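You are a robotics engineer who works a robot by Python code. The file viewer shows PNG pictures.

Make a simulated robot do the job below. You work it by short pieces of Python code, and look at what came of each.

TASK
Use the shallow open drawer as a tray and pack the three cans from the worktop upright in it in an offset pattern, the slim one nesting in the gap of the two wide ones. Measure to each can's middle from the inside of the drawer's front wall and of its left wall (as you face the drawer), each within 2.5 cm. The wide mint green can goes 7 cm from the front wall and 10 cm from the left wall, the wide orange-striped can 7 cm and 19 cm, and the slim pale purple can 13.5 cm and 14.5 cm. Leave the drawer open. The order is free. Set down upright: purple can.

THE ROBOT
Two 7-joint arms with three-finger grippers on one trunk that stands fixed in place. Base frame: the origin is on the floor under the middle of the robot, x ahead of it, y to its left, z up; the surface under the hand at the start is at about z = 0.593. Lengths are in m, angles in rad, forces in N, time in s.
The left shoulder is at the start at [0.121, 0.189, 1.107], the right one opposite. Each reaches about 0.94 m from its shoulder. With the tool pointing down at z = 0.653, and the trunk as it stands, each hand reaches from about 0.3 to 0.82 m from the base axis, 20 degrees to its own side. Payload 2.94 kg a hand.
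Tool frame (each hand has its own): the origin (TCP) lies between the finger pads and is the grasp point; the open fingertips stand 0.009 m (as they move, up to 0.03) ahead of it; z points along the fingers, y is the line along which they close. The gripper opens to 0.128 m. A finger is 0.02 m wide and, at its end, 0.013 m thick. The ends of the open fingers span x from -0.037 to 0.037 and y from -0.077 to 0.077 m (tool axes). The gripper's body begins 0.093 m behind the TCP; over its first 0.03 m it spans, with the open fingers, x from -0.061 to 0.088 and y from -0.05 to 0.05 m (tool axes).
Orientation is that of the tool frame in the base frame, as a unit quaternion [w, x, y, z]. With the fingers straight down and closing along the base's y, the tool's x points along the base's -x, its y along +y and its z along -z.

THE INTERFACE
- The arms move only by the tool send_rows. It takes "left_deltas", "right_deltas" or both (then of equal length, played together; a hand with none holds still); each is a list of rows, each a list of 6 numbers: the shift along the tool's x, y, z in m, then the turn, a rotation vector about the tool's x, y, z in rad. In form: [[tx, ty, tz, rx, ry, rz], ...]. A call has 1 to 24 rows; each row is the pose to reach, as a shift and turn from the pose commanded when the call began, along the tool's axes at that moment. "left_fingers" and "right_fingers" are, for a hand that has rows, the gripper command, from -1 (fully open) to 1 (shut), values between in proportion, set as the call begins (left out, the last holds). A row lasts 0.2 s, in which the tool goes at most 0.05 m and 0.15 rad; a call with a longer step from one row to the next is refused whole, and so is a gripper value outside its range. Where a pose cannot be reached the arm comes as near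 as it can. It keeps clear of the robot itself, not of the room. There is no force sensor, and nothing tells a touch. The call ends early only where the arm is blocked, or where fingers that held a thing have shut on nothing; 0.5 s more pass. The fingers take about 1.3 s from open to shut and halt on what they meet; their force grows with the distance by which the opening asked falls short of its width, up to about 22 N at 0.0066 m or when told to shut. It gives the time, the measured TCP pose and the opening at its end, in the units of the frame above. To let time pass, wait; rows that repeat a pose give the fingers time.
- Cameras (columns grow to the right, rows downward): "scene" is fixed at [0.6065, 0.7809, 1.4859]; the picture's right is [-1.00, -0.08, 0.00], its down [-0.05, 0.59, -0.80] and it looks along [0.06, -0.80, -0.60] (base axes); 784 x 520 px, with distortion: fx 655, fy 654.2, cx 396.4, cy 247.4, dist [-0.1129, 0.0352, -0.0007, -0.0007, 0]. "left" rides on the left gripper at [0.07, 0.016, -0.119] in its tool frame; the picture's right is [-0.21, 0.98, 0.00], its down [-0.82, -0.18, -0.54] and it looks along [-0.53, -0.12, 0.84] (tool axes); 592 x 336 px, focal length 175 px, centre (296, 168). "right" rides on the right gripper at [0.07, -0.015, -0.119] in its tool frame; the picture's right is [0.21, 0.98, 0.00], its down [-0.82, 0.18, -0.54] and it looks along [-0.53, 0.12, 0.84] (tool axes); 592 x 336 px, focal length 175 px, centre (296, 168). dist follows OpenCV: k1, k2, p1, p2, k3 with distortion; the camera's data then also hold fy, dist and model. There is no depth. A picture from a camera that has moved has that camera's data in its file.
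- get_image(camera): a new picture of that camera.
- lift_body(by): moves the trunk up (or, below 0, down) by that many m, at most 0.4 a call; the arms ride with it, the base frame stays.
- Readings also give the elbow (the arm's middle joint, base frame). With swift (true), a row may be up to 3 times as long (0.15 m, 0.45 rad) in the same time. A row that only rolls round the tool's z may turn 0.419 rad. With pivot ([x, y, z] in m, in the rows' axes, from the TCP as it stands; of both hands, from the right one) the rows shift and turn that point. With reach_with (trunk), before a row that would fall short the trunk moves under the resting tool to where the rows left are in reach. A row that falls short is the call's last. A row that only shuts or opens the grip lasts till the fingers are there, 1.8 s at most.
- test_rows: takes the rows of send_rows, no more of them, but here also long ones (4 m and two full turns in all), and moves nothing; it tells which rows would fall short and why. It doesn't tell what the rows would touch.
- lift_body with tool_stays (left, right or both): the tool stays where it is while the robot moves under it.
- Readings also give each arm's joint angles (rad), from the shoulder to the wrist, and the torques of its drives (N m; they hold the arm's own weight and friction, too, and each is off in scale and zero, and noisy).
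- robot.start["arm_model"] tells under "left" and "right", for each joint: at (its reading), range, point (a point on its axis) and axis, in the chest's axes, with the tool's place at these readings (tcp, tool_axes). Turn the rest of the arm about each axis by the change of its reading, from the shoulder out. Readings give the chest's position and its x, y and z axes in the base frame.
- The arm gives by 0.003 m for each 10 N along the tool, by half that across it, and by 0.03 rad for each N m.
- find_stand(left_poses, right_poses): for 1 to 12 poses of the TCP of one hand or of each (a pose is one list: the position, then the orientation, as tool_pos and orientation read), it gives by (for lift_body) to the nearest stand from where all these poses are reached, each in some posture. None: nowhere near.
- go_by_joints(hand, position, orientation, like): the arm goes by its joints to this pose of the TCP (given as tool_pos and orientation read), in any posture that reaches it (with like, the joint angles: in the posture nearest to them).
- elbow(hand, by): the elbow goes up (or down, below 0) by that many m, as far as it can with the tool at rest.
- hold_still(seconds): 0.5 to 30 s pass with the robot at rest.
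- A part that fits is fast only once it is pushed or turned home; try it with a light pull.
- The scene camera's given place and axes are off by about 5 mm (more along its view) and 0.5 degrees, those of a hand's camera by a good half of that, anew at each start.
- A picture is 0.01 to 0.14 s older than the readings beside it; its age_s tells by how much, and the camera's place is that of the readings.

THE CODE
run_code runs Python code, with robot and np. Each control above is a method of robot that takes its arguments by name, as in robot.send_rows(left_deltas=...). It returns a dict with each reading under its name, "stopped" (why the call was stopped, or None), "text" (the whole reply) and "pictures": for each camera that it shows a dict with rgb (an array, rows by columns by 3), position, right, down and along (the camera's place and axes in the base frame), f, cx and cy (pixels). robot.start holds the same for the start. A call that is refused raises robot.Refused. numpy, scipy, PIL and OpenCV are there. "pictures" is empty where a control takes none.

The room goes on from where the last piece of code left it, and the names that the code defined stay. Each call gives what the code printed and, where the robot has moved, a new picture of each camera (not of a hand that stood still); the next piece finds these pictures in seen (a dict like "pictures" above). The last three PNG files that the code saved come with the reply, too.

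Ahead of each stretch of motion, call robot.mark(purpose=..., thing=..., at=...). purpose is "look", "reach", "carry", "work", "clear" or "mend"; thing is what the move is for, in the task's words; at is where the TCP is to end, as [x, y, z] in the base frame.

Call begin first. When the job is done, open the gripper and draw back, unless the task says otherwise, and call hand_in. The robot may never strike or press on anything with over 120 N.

Request:
begin()

```text
The code runs in /workdir/runs/start0.
t: 0.0
left_tool_pos: [0.49, 0.3701, 1.125]
left_orientation: [0.0, 0.0, 1.0, 0.0]
left_finger_gap: 0.1281
left_joint angles: [2.084, 1.805, -0.915, 1.805, 1.962, -2.011, 0.63]
left_joint torques: [11.78, 4.39, 9.84, -2.67, 0.0, 0.0, -0.04]
left_elbow: [0.2322, 0.5214, 1.2095]
right_tool_pos: [0.5898, -0.0653, 1.1095]
right_orientation: [0.001, -0.001, 1.0, 0.0]
right_finger_gap: 0.1279
right_joint angles: [2.255, 0.991, -0.969, 1.573, -1.342, 2.011, -1.965]
right_joint torques: [19.82, 5.21, 12.61, -0.65, 0.17, 0.12, 0.03]
right_elbow: [0.4463, -0.3328, 1.199]
trunk travel left (down, up): [-0.306, 0.241]
chest position: [0.0714, -0.0002, 1.1038]
chest axes: [[0.8265, 0.0, -0.5629], [0.0, 1.0, 0.0], [0.5629, 0.0, 0.8265]]
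at 0 s; pictures: scene, right, left
```

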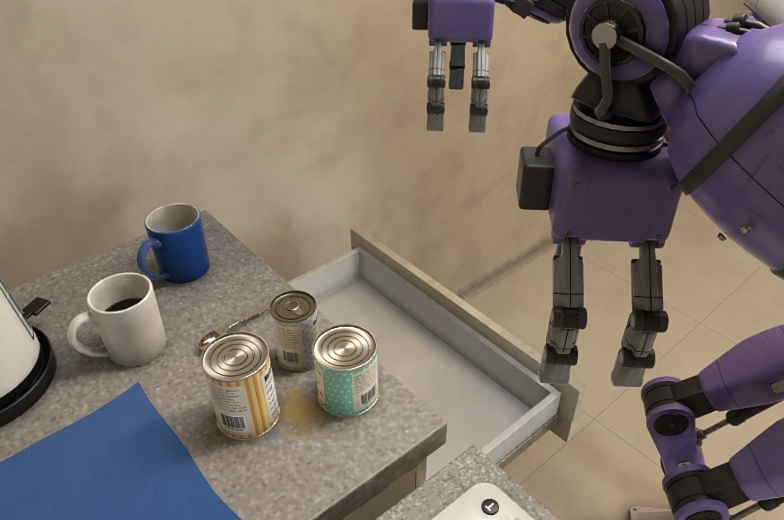

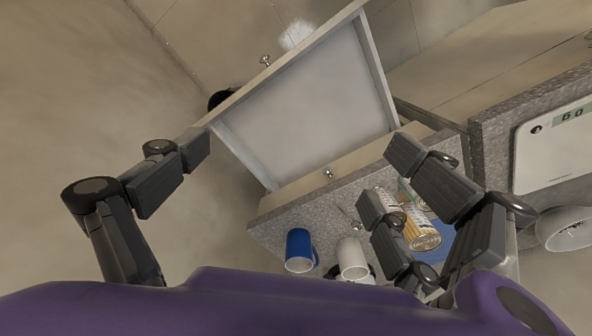

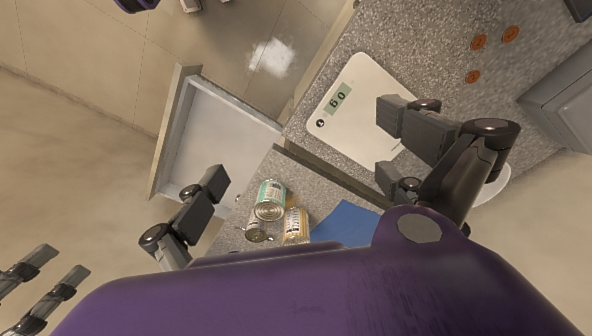

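```python
import numpy as np, cv2
from PIL import Image
S=robot.start
print(S.keys())
for k,p in S['pictures'].items():
    print(k,{a:(b if a!='rgb' else b.shape) for a,b in p.items()})
print(S['arm_model'])
P0=S['pictures']
def up(p,name,s=2,box=None):
    im=Image.fromarray(p['rgb'])
    if box: im=im.crop(box)
    im=im.resize((int(im.width*s),int(im.height*s)),Image.BICUBIC); im.save(name)
up(P0['scene'],'s.png',3,(170,190,610,520))
up(P0['right'],'r.png',4,(180,0,500,300))
up(P0['left'],'l.png',5,(130,40,390,270))
```

```text
dict_keys(['stopped', 'text', 't', 'left_tool_pos', 'left_orientation', 'left_finger_gap', 'left_joint angles', 'left_joint torques', 'left_elbow', 'right_tool_pos', 'right_orientation', 'right_finger_gap', 'right_joint angles', 'right_joint torques', 'right_elbow', 'trunk travel left (down, up)', 'chest position', 'chest axes', 'pictures', 'arm_model'])
scene {'position': array([0.6065, 0.7809, 1.4859]), 'right': array([-0.9971, -0.0762,  0.    ]), 'down': array([-0.0454,  0.594 , -0.8031]), 'along': array([ 0.0612, -0.8008, -0.5958]), 'f': 655.0, 'cx': 396.4, 'cy': 247.4, 'fy': 654.2, 'dist': array([-0.1129,  0.0352, -0.0007, -0.0007,  0.    ]), 'model': 'radial', 'age_s': 0.037, 'rgb': (520, 784, 3)}
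right {'position': array([ 0.5212, -0.0808,  1.2294]), 'right': array([-2.149e-01,  9.766e-01, -5.000e-04]), 'down': array([0.8215, 0.1811, 0.5407]), 'along': array([ 0.5282,  0.1157, -0.8412]), 'f': 175.3, 'cx': 296.0, 'cy': 168.0, 'age_s': 0.032, 'rgb': (336, 592, 3)}
left {'position': array([0.4188, 0.3849, 1.2437]), 'right': array([2.132e-01, 9.770e-01, 5.000e-04]), 'down': array([ 0.8208, -0.1795,  0.5422]), 'along': array([ 0.5298, -0.1152, -0.8402]), 'f': 175.3, 'cx': 296.0, 'cy': 168.0, 'age_s': 0.03, 'rgb': (336, 592, 3)}
{'left': {'at': [2.08357, 1.80484, -0.91385, 1.80537, 1.96245, -2.0101, 0.62971], 'range': [[-1.15192, 2.96706], [-0.40143, 2.56563], [-2.56563, 2.56563], [0.03491, 2.51327], [-2.86234, 2.86234], [-2.00713, 2.00713], [-3.00197, 3.00197]], 'point': [[0.02, 0.1256, 0.0], [0.0388, 0.1891, 0.0307], [0.0451, 0.2921, 0.0663], [0.0719, 0.5225, 0.1763], [0.1157, 0.4917, 0.2746], [0.1991, 0.3701, 0.4492], [0.23, 0.37, 0.4037]], 'axis': [[0.0, -0.9553, -0.2955], [-0.4906, -0.2575, 0.8325], [-0.0575, -0.9437, -0.3258], [0.9195, 0.0771, -0.3855], [-0.3649, 0.5322, -0.764], [-0.4862, -0.8087, -0.3311], [-0.5635, 0.0005, 0.8261]], 'slides': [False, False, False, False, False, False, False], 'tcp': [0.3332, 0.3699, 0.2525], 'tool_axes': [[-0.8261, -0.0008, -0.5635], [-0.0004, 1.0, -0.0009], [0.5635, -0.0005, -0.8261]]}, 'right': {'at': [2.25566, 0.99187, -0.96936, 1.57289, -1.34268, 2.00992, -1.96611], 'range': [[-1.15192, 2.96706], [-0.40143, 2.56563], [-2.56563, 2.56563], [0.03491, 2.51327], [-2.86234, 2.86234], [-2.00713, 2.00713], [-3.00197, 3.00197]], 'point': [[0.02, -0.1256, 0.0], [0.0367, -0.1882, 0.0336], [0.1018, -0.239, 0.105], [0.2554, -0.3315, 0.2888], [0.2792, -0.2562, 0.3682], [0.2902, -0.0654, 0.4933], [0.3212, -0.0654, 0.4478]], 'axis': [[0.0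, -0.9553, 0.2955], [0.6325, -0.2289, -0.7399], [0.5965, -0.4655, 0.6539], [-0.8011, -0.2951, 0.5207], [0.0482, 0.8354, 0.5476], [-0.7623, 0.385, -0.5202], [0.5636, 0.0, -0.826]], 'slides': [False, False, False, False, False, False, False], 'tcp': [0.4244, -0.0654, 0.2967], 'tool_axes': [[-0.826, 0.0, -0.5636], [0.0, 1.0, -0.0001], [0.5636, 0.0, -0.826]]}}
at 0 s; pictures: s.png, r.png, l.png
```

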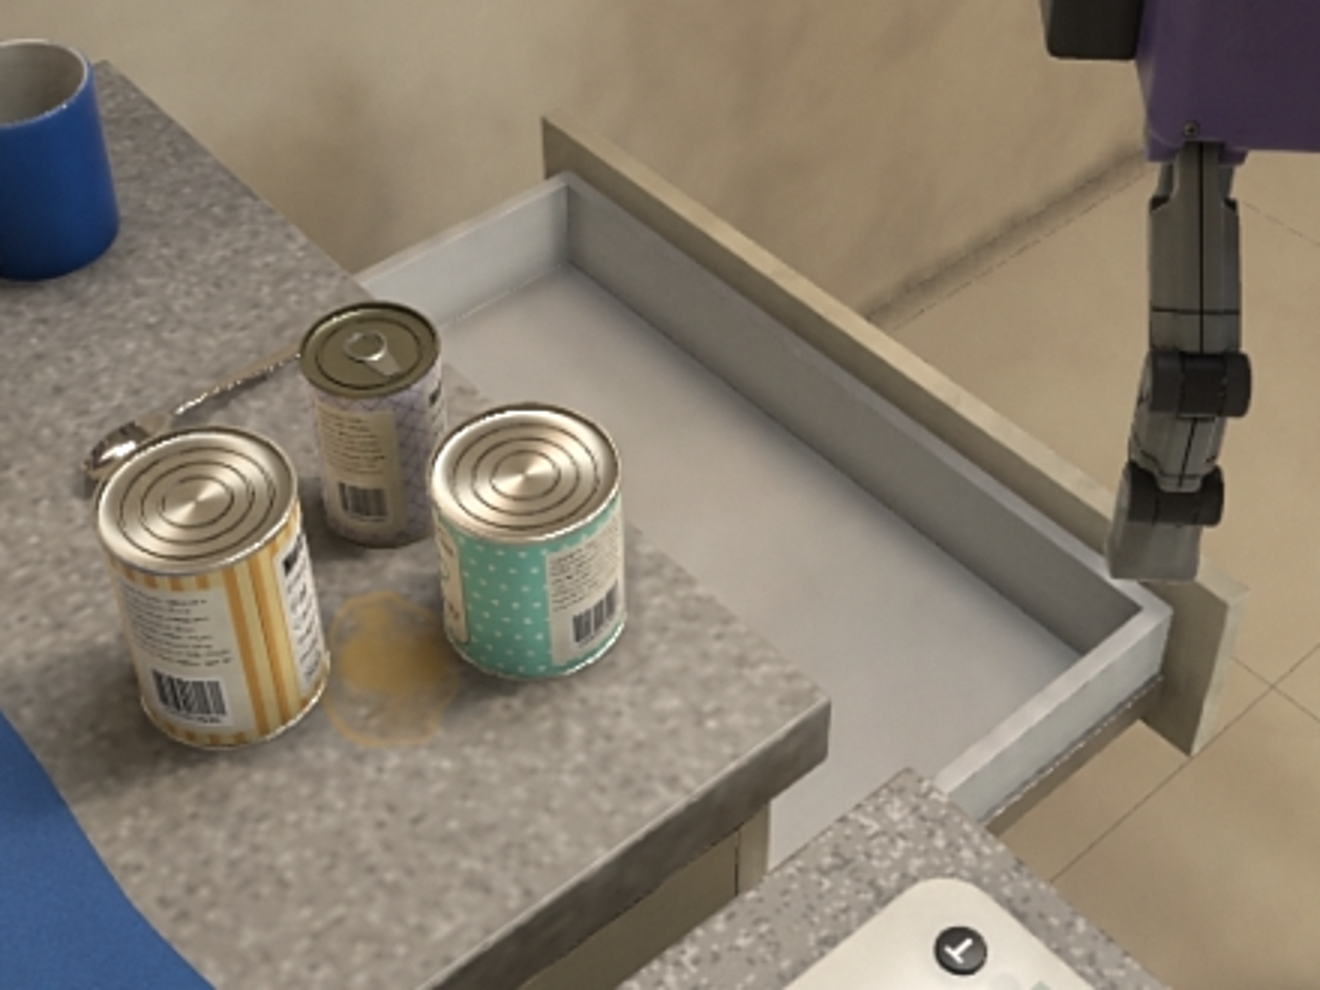

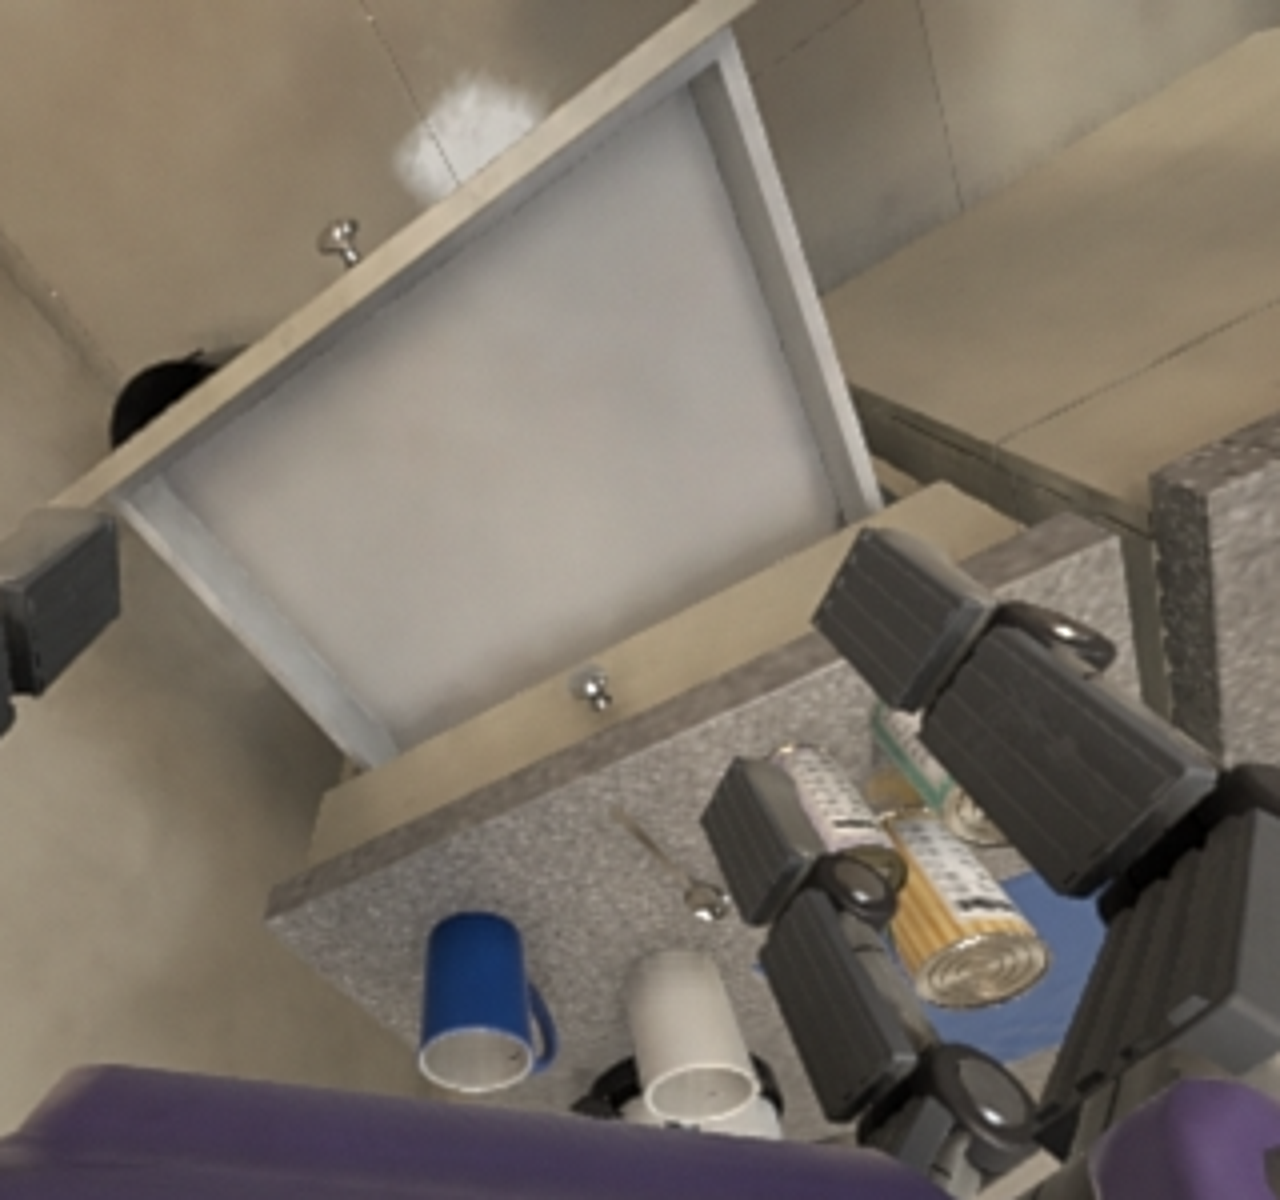

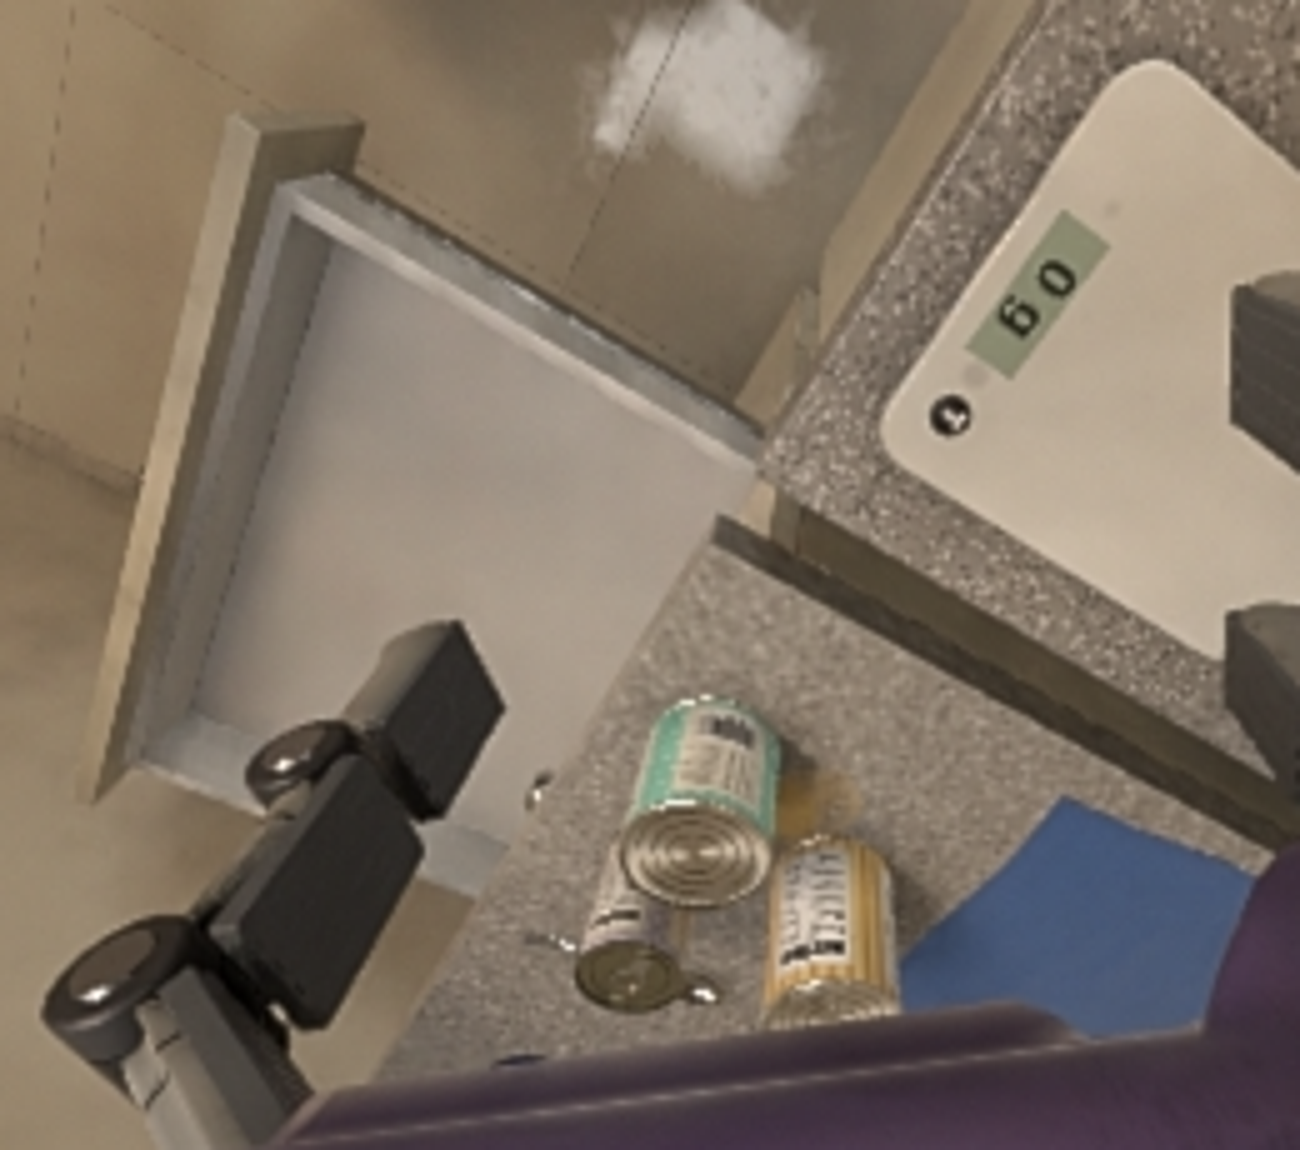

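```python
def ray(p,u,v):
    fx=p['f'];fy=p.get('fy',fx)
    if 'dist' in p and p['dist'] is not None:
        K=np.array([[fx,0,p['cx']],[0,fy,p['cy']],[0,0,1]])
        x,y=cv2.undistortPoints(np.array([[[u,v]]],float),K,np.array(p['dist'],float))[0,0]
    else: x,y=(u-p['cx'])/fx,(v-p['cy'])/fy
    d=np.array(p['along'])+x*np.array(p['right'])+y*np.array(p['down'])
    return np.array(p['position']),d/np.linalg.norm(d)
def proj(p,X):
    X=np.atleast_2d(X)-p['position']
    c=np.stack([X@p['right'],X@p['down'],X@p['along']],1)
    fx=p['f'];fy=p.get('fy',fx)
    K=np.array([[fx,0,p['cx']],[0,fy,p['cy']],[0,0,1]])
    d=np.array(p.get('dist',np.zeros(5)),float)
    return cv2.projectPoints(c,np.zeros(3),np.zeros(3),K,d)[0][:,0]
def tri(rs):
    A=np.zeros((3,3));b=np.zeros(3)
    for o,d in rs:
        M=np.eye(3)-np.outer(d,d);A+=M;b+=M@o
    X=np.linalg.solve(A,b)
    return X,[round(float(np.linalg.norm(np.cross(X-o,d))),4) for o,d in rs]
def onz(r,z):
    o,d=r;return o+d*(z-o[2])/d[2]
def s_(x,y):return ray(P0['scene'],170+(x+.5)/3-.5,190+(y+.5)/3-.5)
def r_(x,y):return ray(P0['right'],180+(x+.5)/4-.5,(y+.5)/4-.5)
def l_(x,y):return ray(P0['left'],130+(x+.5)/5-.5,40+(y+.5)/5-.5)
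np.set_printoptions(precision=4,suppress=True)
pts={'FLtop':[s_(1143,607),r_(718,62),l_(293,212)],
'FRtop':[s_(567,183),r_(130,497),l_(145,755)],
'FRbot':[s_(567,262),r_(163,473),l_(190,710)],
'worktopFL':[s_(829,700),r_(1117,537),l_(712,545)],
'worktopFR':[s_(104,62),r_(268,917)],
'mint':[s_(526,470),l_(697,853)],
'orange':[s_(198,500),r_(982,968)],
'purple':[s_(370,349),l_(628,975)],
'panelL_top_back':[s_(1228,603),l_(262,131)],
'panelR_top_back':[s_(541,120),l_(92,803)],
'otherctr':[s_(912,768),r_(1208,492),l_(757,470)],
'knob':[r_(598,697),l_(535,795)],
}
for k,v in pts.items(): print(k,*tri(v))
```

```text
FLtop [0.4107 0.0539 0.6638] [0.0022, 0.0042, 0.0062]
FRtop [ 0.7725 -0.3115  0.6561] [0.0041, 0.0033, 0.007]
FRbot [ 0.7729 -0.3095  0.5891] [0.0014, 0.0036, 0.0048]
worktopFL [0.586  0.2919 0.8721] [0.0015, 0.0012, 0.0021]
worktopFR [ 1.0108 -0.1351  0.8647] [0.0011, 0.0011]
mint [0.705  0.2574 0.9519] [0.0006, 0.0006]
orange [0.8191 0.3004 0.9719] [0.0012, 0.0012]
purple [0.7766 0.1993 0.9573] [0.0002, 0.0002]
panelL_top_back [0.377  0.0892 0.7117] [0.0021, 0.0021]
panelR_top_back [ 0.7897 -0.3362  0.6951] [0.0005, 0.0005]
otherctr [0.5545 0.3216 0.8714] [0.0013, 0.0012, 0.0022]
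knob [0.7991 0.0858 0.778 ] [0.004, 0.004]
at 0 s; pictures: none, as the robot has not moved
```

```python
from scipy.spatial.transform import Rotation as Rot
from scipy.optimize import least_squares
from PIL import ImageDraw
def circ(c,r,z,n=90):
    a=np.linspace(0,2*np.pi,n);return np.stack([c[0]+r*np.cos(a),c[1]+r*np.sin(a),np.full(n,z)],1)
def overlay(p,curves,name,s,box):
    im=Image.fromarray(p['rgb']).crop(box);im=im.resize((int(im.width*s),int(im.height*s)),Image.BICUBIC)
    d=ImageDraw.Draw(im)
    for c in curves:
        q=(proj(p,c)-np.array(box[:2])+.5)*s-.5
        d.line([tuple(x) for x in q],fill=(255,0,0),width=1)
    im.save(name)
rim={'mint':([(430,478),(621,465),(530,403),(522,541)],[(535,682),(470,661),(603,658)]),
'orange':([(95,508),(299,490),(203,426),(190,575)],[(230,750),(160,725),(303,718)]),
'purple':([(299,352),(441,346),(372,301),(368,398)],[(382,548),(335,533)])}
cans={}
for k,(t,b) in rim.items():
    def f(x):
        return [np.linalg.norm(onz(s_(*q),x[3])[:2]-x[:2])-x[2] for q in t]+[np.linalg.norm(onz(s_(*q),0.87)[:2]-x[:2])-x[2] for q in b]
    X=tri(pts[k])[0]
    r=least_squares(f,[X[0],X[1],.035,X[2]]);print(k,r.x,r.fun);cans[k]=r.x
cv=[circ(c,c[2],z) for c in cans.values() for z in (0.87,c[3])]
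overlay(P0['scene'],cv,'s.png',5,(180,270,400,450))
overlay(P0['left'],cv,'l.png',10,(225,165,330,255))
def Rdown(yaw): return Rot.from_euler('z',yaw,degrees=True)*Rot.from_quat([0,1,0,0])
def Q(R): q=R.as_quat();return [float(q[3]),float(q[0]),float(q[1]),float(q[2])]
def RQ(q): return Rot.from_quat([q[1],q[2],q[3],q[0]])
poses=[[0.819,0.30,0.945]+Q(Rdown(15)),[0.819,0.30,1.06]+Q(Rdown(15)),[0.595,-0.031,0.665]+Q(Rdown(0)),
[0.777,0.199,0.93]+Q(Rdown(-70)),[0.609,0.047,0.655]+Q(Rdown(-75)),[0.705,0.257,0.925]+Q(Rdown(0)),[0.531,0.033,0.65]+Q(Rdown(0))]
print(robot.find_stand(left_poses=poses)['text'])
for p in poses: print(p[:3],robot.find_stand(left_poses=[p])['text'])
```

```text
mint [0.7053 0.2556 0.0366 0.9513] [ 0.0001 -0.0006  0.0002  0.0003 -0.     -0.0005  0.0005]
orange [0.8194 0.2974 0.0372 0.9692] [-0.0001 -0.0005  0.0004  0.0006  0.0005 -0.0008 -0.0002]
purple [0.777  0.1978 0.0292 0.9567] [-0.0005 -0.0004  0.0004  0.0004 -0.0001  0.0002]
by: None
[0.819, 0.3, 0.945] by: None
[0.819, 0.3, 1.06] by: None
[0.595, -0.031, 0.665] by: 0.0
[0.777, 0.199, 0.93] by: 0.0
[0.609, 0.047, 0.655] by: 0.0
[0.705, 0.257, 0.925] by: 0.0
[0.531, 0.033, 0.65] by: 0.0
at 0 s; pictures: scene, s.png, l.png
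```

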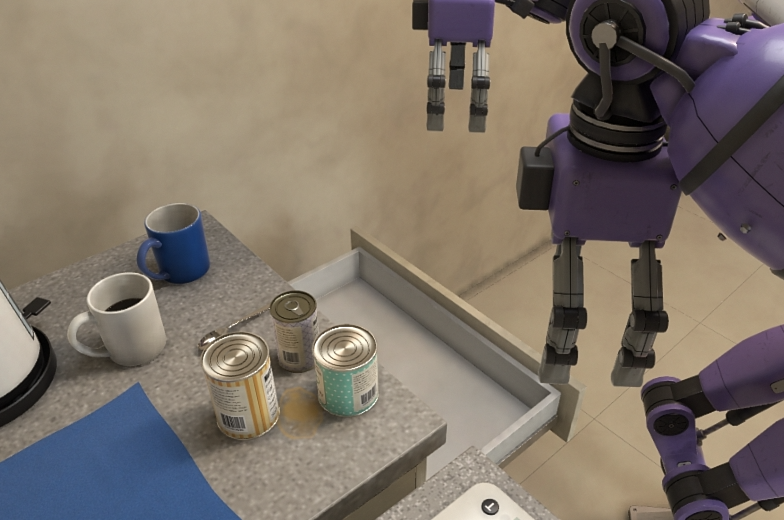

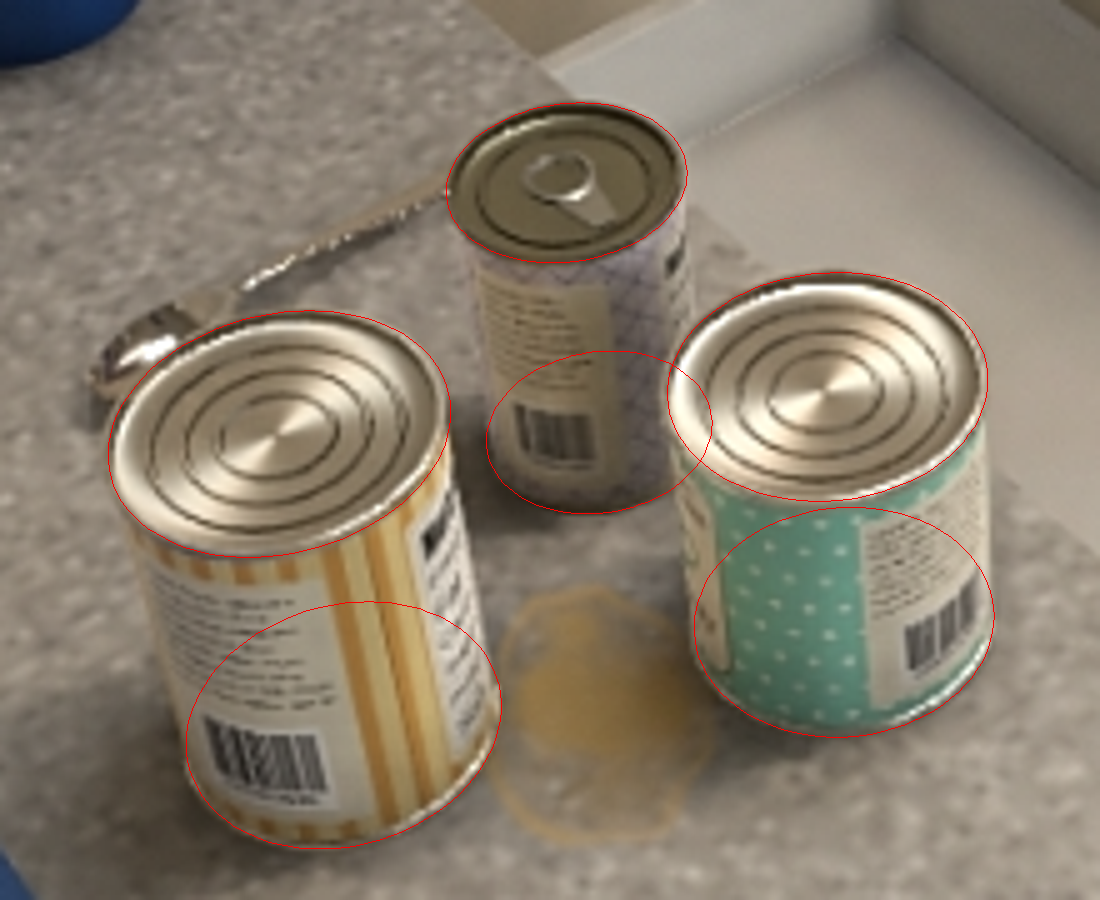

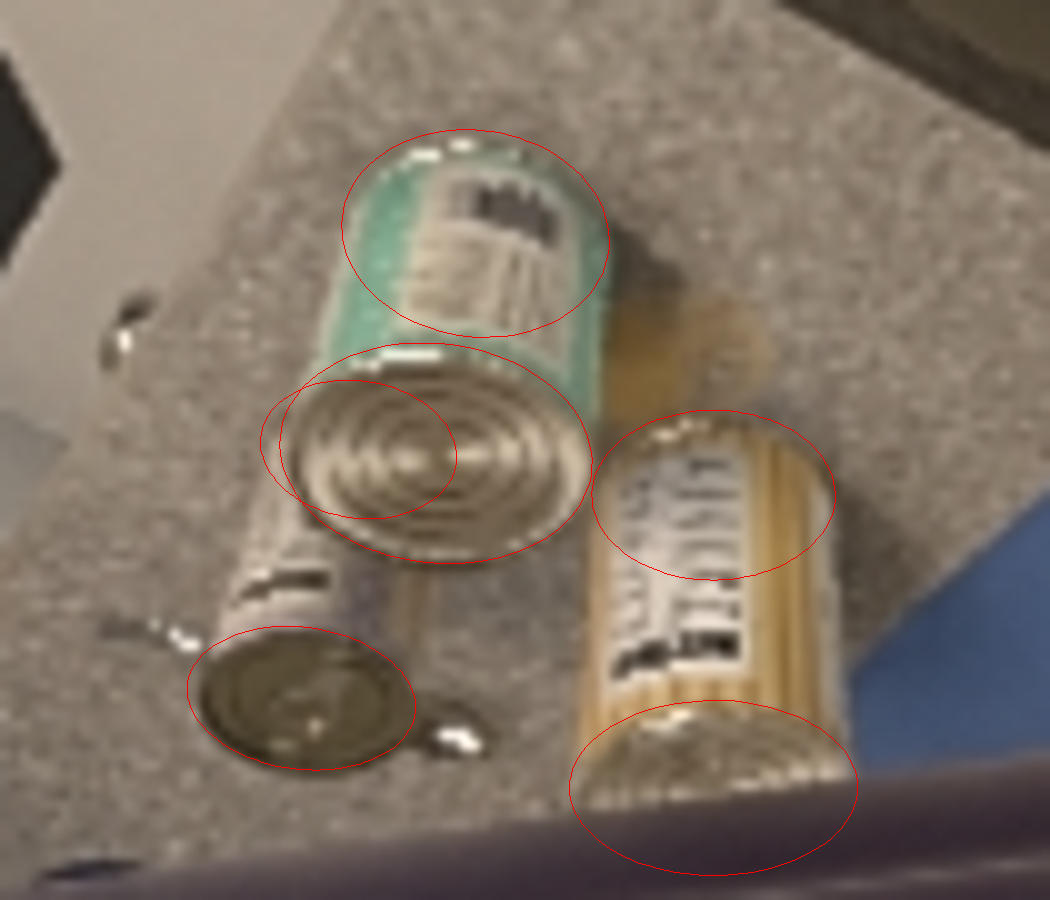

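```python
def Rt(yaw,tilt=0): return Rot.from_euler('z',yaw,degrees=True)*Rot.from_euler('y',-tilt,degrees=True)*Rot.from_quat([0,1,0,0])
print(Rt(0,20).as_matrix())
cur={h:(np.array(S[h+'_tool_pos']),RQ(S[h+'_orientation'])) for h in('left','right')}
def rows(h,ps):
    p0,R0=cur[h]
    return [[float(v) for v in np.r_[R0.inv().apply(np.array(p)-p0),(R0.inv()*R).as_rotvec()]] for p,R in ps]
for tilt in (5,10,15,20):
    R=Rt(12,tilt)
    r=robot.test_rows(left_deltas=rows('left',[([0.76,0.31,1.06],R),([0.8194,0.298,1.01],R),([0.8194,0.298,0.945],R),([0.81,0.298,1.05],R)]))
    print(tilt,r['text'])
print(r.keys())
for tilt in (0,):
  for yaw in(-70,-45):
    R=Rt(yaw,tilt)
    r=robot.test_rows(left_deltas=rows('left',[([0.7,0.2,1.04],R),([0.777,0.198,1.0],R),([0.777,0.198,0.935],R),([0.77,0.19,1.03],R)]))
    print(tilt,r['text'])
```

```text
[[-0.9397  0.      0.342 ]
 [ 0.      1.      0.    ]
 [-0.342   0.     -0.9397]]
5 left hand would fall short: row 1, 2, 4 (row 1: the arm would meet the robot's body; short by 0.01 m and 0.0 rad; the last pose is in reach with the trunk moved by 0.05 m; with reach_with the robot looks for a place from which the rows are in reach)
10 left hand would fall short: row 4 (row 4: the arm would meet the robot's body; short by 0.022 m and 0.0 rad; another posture of the arm reaches the last pose; with reach_with the robot looks for a place from which the rows are in reach)
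15 left hand would fall short: row 4 (row 4: the arm would meet the robot's body; short by 0.022 m and 0.0 rad; another posture of the arm reaches the last pose; with reach_with the robot looks for a place from which the rows are in reach)
20 every row is in reach
dict_keys(['stopped', 'text', 'every row is in reach', 'pictures'])
0 left hand would fall short: row 4 (row 4: the arm would meet the robot's body; short by 0.021 m and 0.0 rad; the last pose is in reach with the trunk moved by 0.05 m; with reach_with the robot looks for a place from which the rows are in reach)
0 left hand would fall short: row 4 (row 4: the arm would meet the robot's body; short by 0.022 m and 0.0 rad; the last pose is in reach with the trunk moved by 0.05 m; with reach_with the robot looks for a place from which the rows are in reach)
at 0 s; pictures: scene
```

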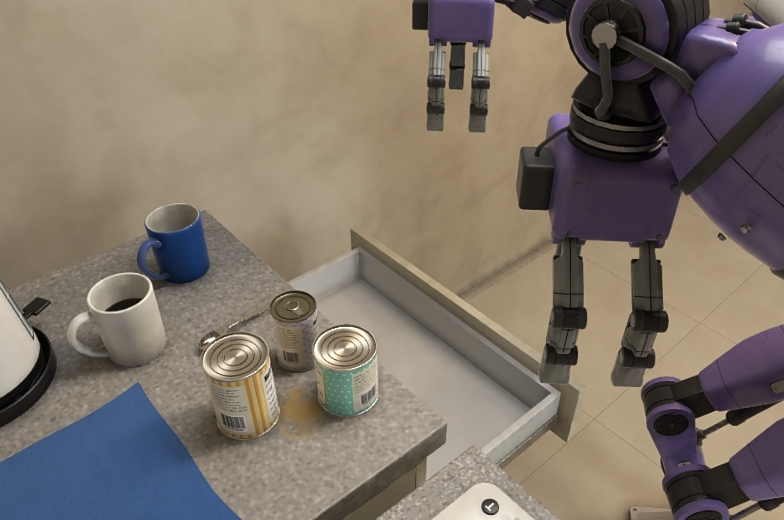

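```python
print('wall foot',onz(ray(P0['scene'],465,294),0),onz(ray(P0['scene'],548,244),0))
for k in('FLtop','FRtop'): print(k,[onz(r,0.66) for r in pts[k]])
print('FRbot',[onz(r,0.593) for r in pts['FRbot']], 'FLbot',onz(r_(692,83),0.593))
U=np.array([1,-1])/2**.5;N=np.array([1,1])/2**.5;C=np.array([0.411,0.054])
goal={'mint':(0.10,0.07),'orange':(0.19,0.07),'purple':(0.145,0.135)}
T={k:C+U*a+N*b for k,(a,b) in goal.items()};print(T)
def clear(c,yaw,g,others,th=0.018):
    R=Rt(yaw);m=9
    for o,r in others:
        q=R.inv().apply([o[0]-c[0],o[1]-c[1],0])
        for x0,x1,y0,y1 in[(-.038,-.016,g/2,g/2+th),(.016,.038,g/2,g/2+th),(-.011,.011,-g/2-th,-g/2)]:
            m=min(m,np.hypot(max(x0-q[0],0,q[0]-x1),max(y0-q[1],0,q[1]-y1))-r)
    return round(m*1000)
ys=range(-120,91,15);print(list(ys))
W=lambda *ks:[(cans[k][:2],cans[k][2]) for k in ks];D=lambda *ks:[(T[k],cans[k][2]) for k in ks]
print('pick mint',[clear(cans['mint'],y,.105,W('purple','orange')) for y in ys])
print('pick purple',[clear(cans['purple'],y,.09,W('orange')) for y in ys])
print('place purple',[clear(T['purple'],y,.075,D('mint')) for y in ys])
print('place orange',[clear(T['orange'],y,.09,D('mint','purple')) for y in ys])
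seq=[([.705,.257,1.0],Rt(0)),([.705,.257,.938],Rt(0)),([.70,.25,.98],Rt(0)),([.57,.15,.97],Rt(0)),([.55,.12,.8],Rt(0)),([*T['mint'],.66],Rt(0)),([.57,.15,.8],Rt(10)),([.6,.18,1.0],Rt(20)),([.777,.198,1.0],Rt(35)),([.777,.198,.94],Rt(35)),([.77,.19,.98],Rt(35)),([.57,.15,.97],Rt(0)),([.55,.12,.8],Rt(-15)),([*T['purple'],.66],Rt(-15)),([.57,.15,.8],Rt(0)),([.6,.18,1.0],Rt(0,10)),([.8194,.298,1.01],Rt(0,10)),([.8194,.298,.955],Rt(0,10)),([.81,.29,.99],Rt(0,10)),([.55,.18,.98],Rt(-45,10)),([.56,.12,.8],Rt(-90,10)),([*T['orange'],.68],Rt(-90,10))]
print(robot.test_rows(left_deltas=rows('left',seq))['text'])
print(robot.test_rows(right_deltas=rows('right',[([.50,-.30,1.11],cur['right'][1])]))['text'])
```

```text
wall foot [ 0.5003 -0.9627  0.    ] [ 0.1774 -1.2827  0.    ]
FLtop [array([0.4076, 0.0504, 0.66  ]), array([0.406 , 0.0534, 0.66  ]), array([0.4167, 0.0536, 0.66  ])]
FRtop [array([ 0.7696, -0.3116,  0.66  ]), array([ 0.7684, -0.3122,  0.66  ]), array([ 0.7736, -0.2999,  0.66  ])]
FRbot [array([ 0.7712, -0.306 ,  0.593 ]), array([ 0.7679, -0.3093,  0.593 ]), array([ 0.7752, -0.3035,  0.593 ])] FLbot [0.4068 0.056  0.593 ]
{'mint': array([0.5312, 0.0328]), 'orange': array([ 0.5948, -0.0309]), 'purple': array([0.609 , 0.0469])}
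[-120, -105, -90, -75, -60, -45, -30, -15, 0, 15, 30, 45, 60, 75, 90]
pick mint [-9, -15, -9, 7, 12, 5, 9, 24, 32, 14, -2, -8, -8, 0, 16]
pick purple [53, 38, 24, 10, -1, 0, 7, 7, 0, -1, 11, 25, 39, 54, 51]
place purple [4, -9, -14, -13, -12, -1, 13, 24, 29, 15, 1, -10, -23, -21, -14]
place orange [-10, 1, 16, 6, -7, -22, -18, -11, -14, -21, -16, -5, -13, -20, -11]
left hand would fall short: row 9 (row 9: the arm would meet the robot's body; short by 0.011 m and 0.017 rad; another posture of the arm reaches the last pose; with reach_with the robot looks for a place from which the rows are in reach)
every row is in reach
at 0 s; pictures: scene
```

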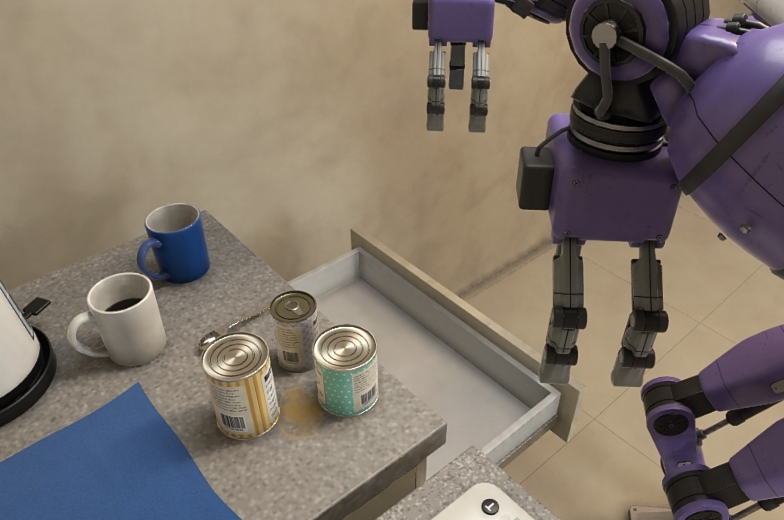

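```python
from scipy.spatial.transform import Slerp
from scipy.ndimage import gaussian_filter1d
def path(h,wps,v=0.04,w=0.12,smooth=0.02,n=None,start=None):
    ps=[start or cur[h]]+[(np.array(p,float),R) for p,R in wps]
    P=np.array([p for p,_ in ps]);Rs=Rot.concatenate([R for _,R in ps])
    L=[max(np.linalg.norm(P[i+1]-P[i]),(Rs[i].inv()*Rs[i+1]).magnitude()*v/w,1e-5) for i in range(len(P)-1)]
    s=np.r_[0,np.cumsum(L)];M=1001;g=np.linspace(0,s[-1],M)
    Pd=np.stack([np.interp(g,s,P[:,i]) for i in range(3)],1)
    if len(P)>2 and smooth>0:
        E=np.r_[2*Pd[0]-Pd[:0:-1],Pd,2*Pd[-1]-Pd[-2::-1]]
        Pd=gaussian_filter1d(E,smooth/s[-1]*M,axis=0)[M-1:2*M-1]
    def prof(n):
        i=np.arange(n);return np.minimum(1,np.minimum((i+1)/3,(n-i)/3.5))
    if n is None:
        n=2
        while s[-1]*prof(n).max()/prof(n).sum()>v:n+=1
    t=np.minimum(np.cumsum(prof(n))/prof(n).sum(),1)*s[-1]
    sl=Slerp(s,Rs)
    return [(np.array([np.interp(x,g,Pd[:,i]) for i in range(3)]),sl(x)) for x in t]
def gcmd(g): return float(np.clip(1-2*g/0.128,-1,1))
last=None
def send(left=None,right=None,f=None,test=True,**kw):
    global last
    a={}
    if left:a['left_deltas']=rows('left',left)
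    if right:a['right_deltas']=rows('right',right)
    if test:
        t=robot.test_rows(**a)
        if not t.get('every row is in reach') and 'every row is in reach' not in t['text']: raise Exception(t['text'])
    if f is not None:a['left_fingers']=f
    r=robot.send_rows(**a,**kw);last=r
    if left:cur['left']=left[-1]
    if right:cur['right']=right[-1]
    print({k:r.get(k) for k in('stopped','t','left_tool_pos','left_orientation','left_finger_gap','left_joint angles','left_joint torques','left_elbow','chest position')})
    e=np.array(r['left_tool_pos'])-cur['left'][0];print('err',e,np.degrees((RQ(r['left_orientation'])*cur['left'][1].inv()).as_rotvec()))
    if r['stopped']: raise Exception(r['text'])
    return r
Lp=path('left',[([.69,.265,1.03],Rt(-3)),([.705,.257,1.0],Rt(-3))])
Rp=path('right',[([.48,-.32,1.11],cur['right'][1])],n=len(Lp))
print(len(Lp))
robot.mark(purpose='reach',thing='wide mint green can',at=[.705,.257,.938])
send(Lp,Rp,f=gcmd(.108))
```

```text
10
{'stopped': None, 't': 2.5, 'left_tool_pos': [0.7045, 0.2573, 0.9994], 'left_orientation': [-0.001, 0.027, 1.0, 0.001], 'left_finger_gap': 0.108, 'left_joint angles': [2.089, 1.201, -1.147, 1.267, 1.639, -1.794, 0.51], 'left_joint torques': [23.51, 7.43, 10.87, -0.02, -0.08, 0.08, 0.01], 'left_elbow': [0.4119, 0.4075, 1.1618], 'chest position': [0.072, 0.0004, 1.1033]}
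err [-0.0005  0.0003 -0.0006] [ 0.1175  0.1115 -0.0932]
at 2 s; pictures: scene, right, left
```

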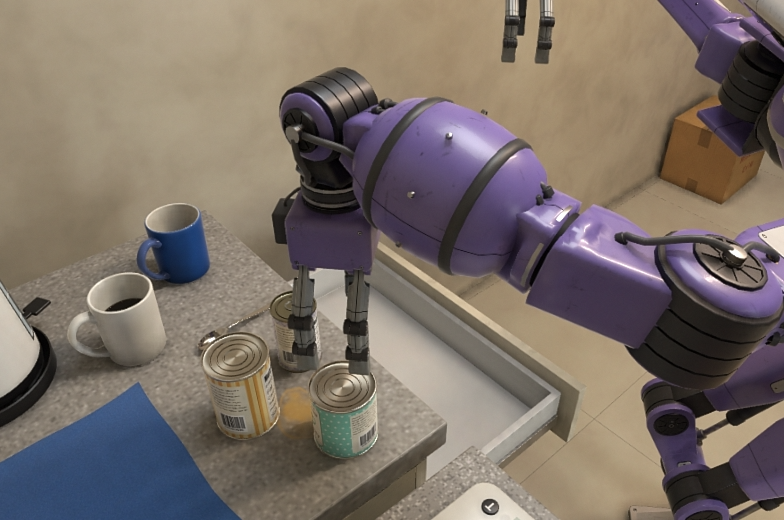

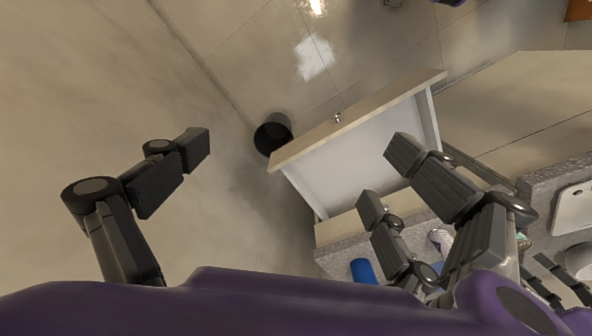

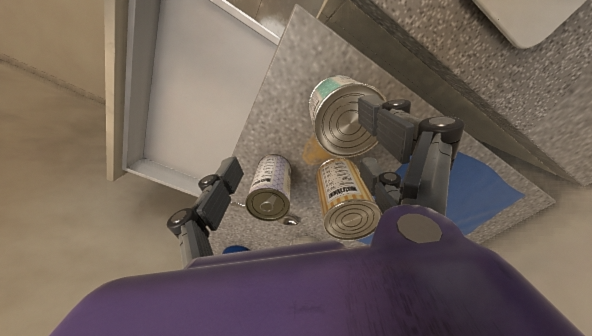

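```python
P1={k:robot.get_image(camera=k)['pictures'][k] for k in('scene','left','right')}
up(P1['scene'],'s.png',5,(180,270,400,470))
up(P1['left'],'l.png',6,(220,60,420,250))
up(P1['left'],'l2.png',5,(90,0,340,220))
```

```text
at 2 s; pictures: s.png, l.png, l2.png
```

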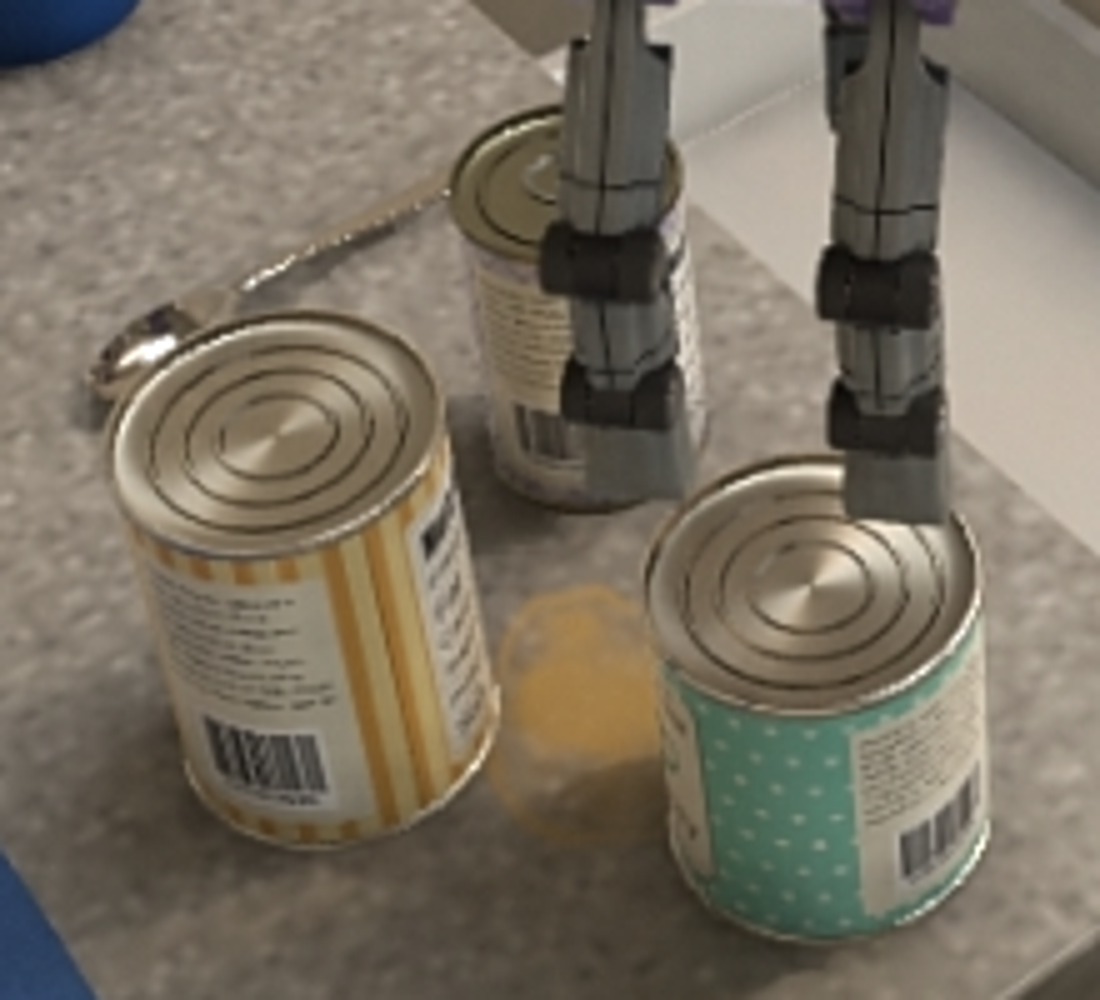

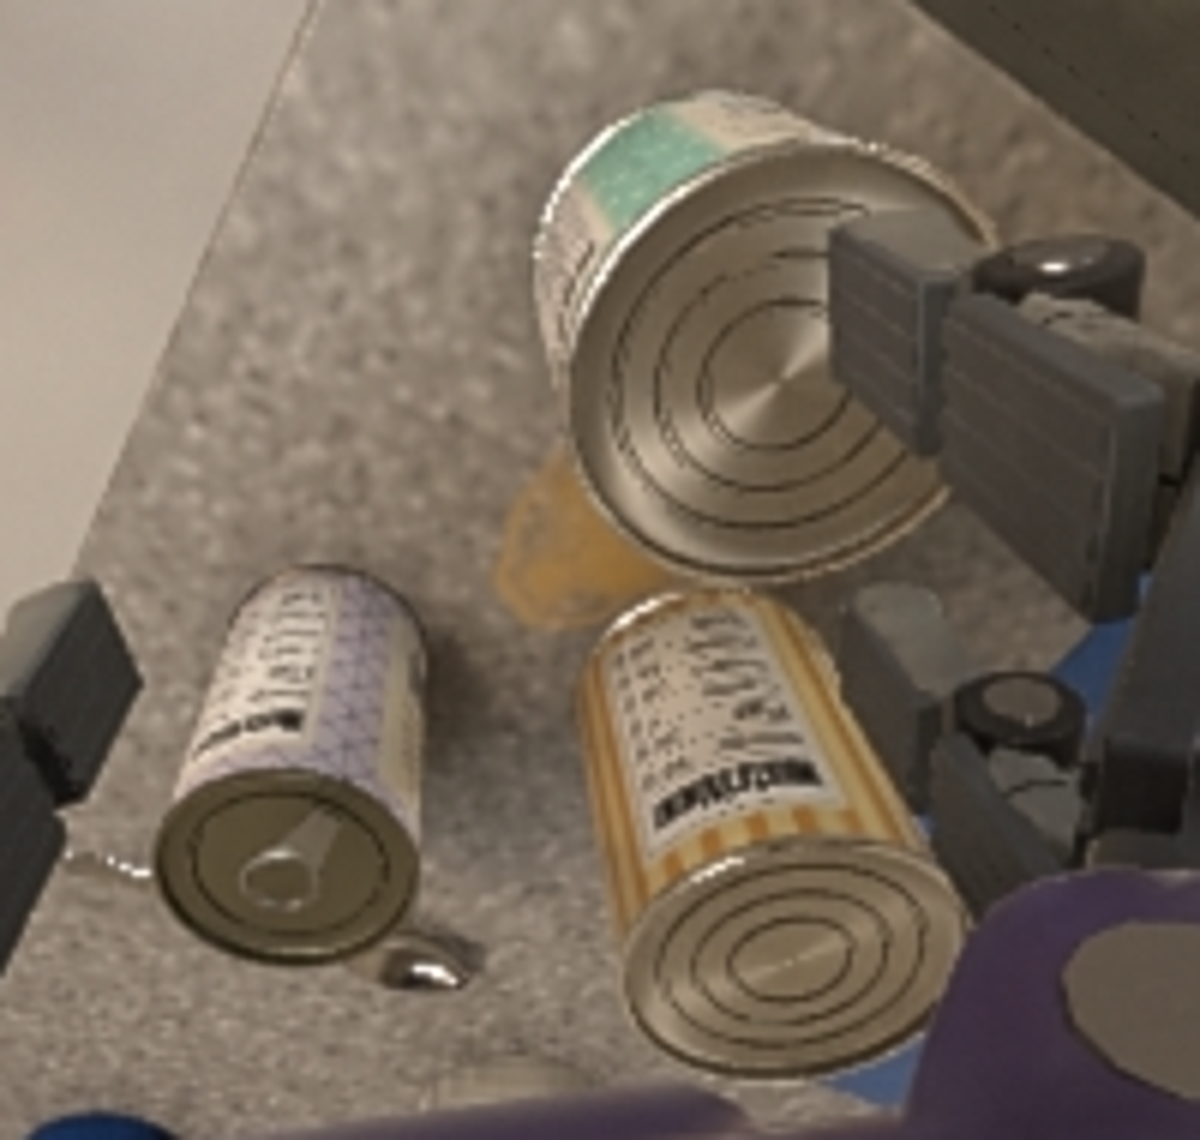

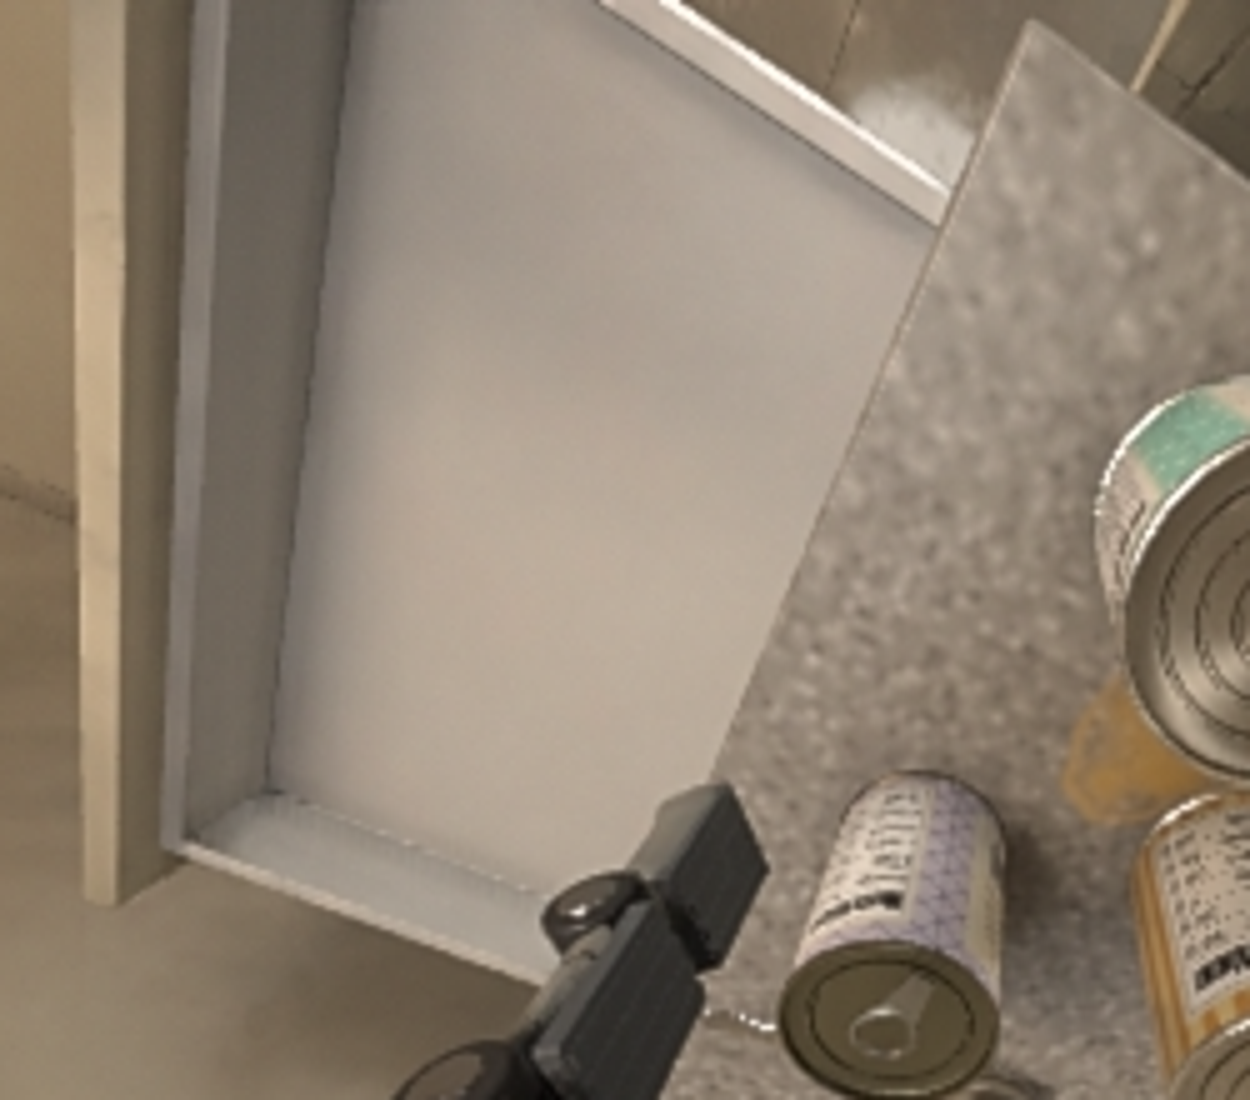

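```python
def mk(p,s,box): return lambda x,y: ray(p,box[0]+(x+.5)/s-.5,box[1]+(y+.5)/s-.5)
s1=mk(P1['scene'],5,(180,270));l1=mk(P1['left'],6,(220,60));l2=mk(P1['left'],5,(90,0))
print('mint',tri([s1(813,589),l1(783,377)]))
print('orange',tri([s1(278,437),l1(790,962)]))
print('purple',tri([s_(370,349),l1(289,864)]))
print('corner',tri([s_(829,700),l2(1029,19)]),tri([l_(712,545),l2(1029,19)]))
print('FRbot',tri([s_(567,262),l2(272,791)]),onz(l2(272,791),.593))
print('FRtop',tri([s_(567,183),l2(186,836)]),onz(l2(186,836),.66))
def un(X):return np.array([(X[:2]-C)@U,(X[:2]-C)@N])
print('front foot',[un(onz(l2(*q),.593)) for q in[(354,3),(310,400),(272,780)]])
print('front top',[un(onz(l2(*q),.66)) for q in[(228,3),(205,400),(185,820)]])
print('left top',[un(onz(l2(*q),.66)) for q in[(603,3),(936,225)]])
print('worktop edge',[un(onz(l2(*q),.87)) for q in[(1029,19),(712,775)]])
def fitc(rs,z):
    P=np.array([onz(r,z)[:2] for r in rs]);r=least_squares(lambda x:np.linalg.norm(P-x[:2],axis=1)-x[2],[*P.mean(0),.035]);return r.x
print('mint rim',fitc([l1(*q) for q in[(567,400),(640,553),(760,587),(900,545),(660,208),(830,138),(960,200)]],.951))
print('orange rim',fitc([l1(*q) for q in[(622,985),(780,1080),(968,930),(810,838),(700,868)]],.969))
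print('purple rim',fitc([l1(*q) for q in[(154,865),(290,966),(420,870),(285,766)]],.957))
```

```text
mint (array([0.7025, 0.3125, 0.9466]), [0.0018, 0.0018])
orange (array([0.8215, 0.2963, 0.9676]), [0.0018, 0.0018])
purple (array([0.7769, 0.1988, 0.9577]), [0.0005, 0.0005])
corner (array([0.5873, 0.2868, 0.8627]), [0.0018, 0.0018]) (array([0.5902, 0.2879, 0.8662]), [0.0011, 0.0011])
FRbot (array([ 0.763 , -0.2416,  0.6493]), [0.0032, 0.0032]) [ 0.7811 -0.3078  0.593 ]
FRtop (array([ 0.7589, -0.2406,  0.7134]), [0.0002, 0.0002]) [ 0.7751 -0.308   0.66  ]
front foot [array([0.0604, 0.0034]), array([0.2416, 0.0031]), array([0.5081, 0.0051])]
front top [array([0.0769, 0.0006]), array([ 0.2355, -0.0003]), array([0.5007, 0.0005])]
left top [array([0.0056, 0.1266]), array([0.0054, 0.2694])]
worktop edge [array([-0.0377,  0.2914]), array([0.1703, 0.2912])]
mint rim [0.7054 0.312  0.037 ]
orange rim [0.8248 0.2957 0.037 ]
purple rim [0.7805 0.1969 0.0287]
at 2 s; pictures: none, as the robot has not moved
```

```python
robot.mark(purpose='reach',thing='wide mint green can',at=[.704,.310,.937])
send(path('left',[([.704,.310,.995],Rt(-3)),([.704,.310,.937],Rt(-3))],v=0.022,smooth=0.008))
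```

```text
{'stopped': None, 't': 4.5, 'left_tool_pos': [0.7043, 0.3107, 0.9369], 'left_orientation': [0.0, 0.027, 1.0, 0.001], 'left_finger_gap': 0.108, 'left_joint angles': [1.948, 1.269, -1.129, 1.278, 1.606, -1.693, 0.415], 'left_joint torques': [22.6, 9.35, 10.92, -0.11, -0.02, 0.1, -0.09], 'left_elbow': [0.3914, 0.4313, 1.1322], 'chest position': [0.0719, 0.0005, 1.1033]}
err [ 0.0003  0.0007 -0.0001] [ 0.1145 -0.003  -0.0932]
at 5 s; pictures: scene, left
```

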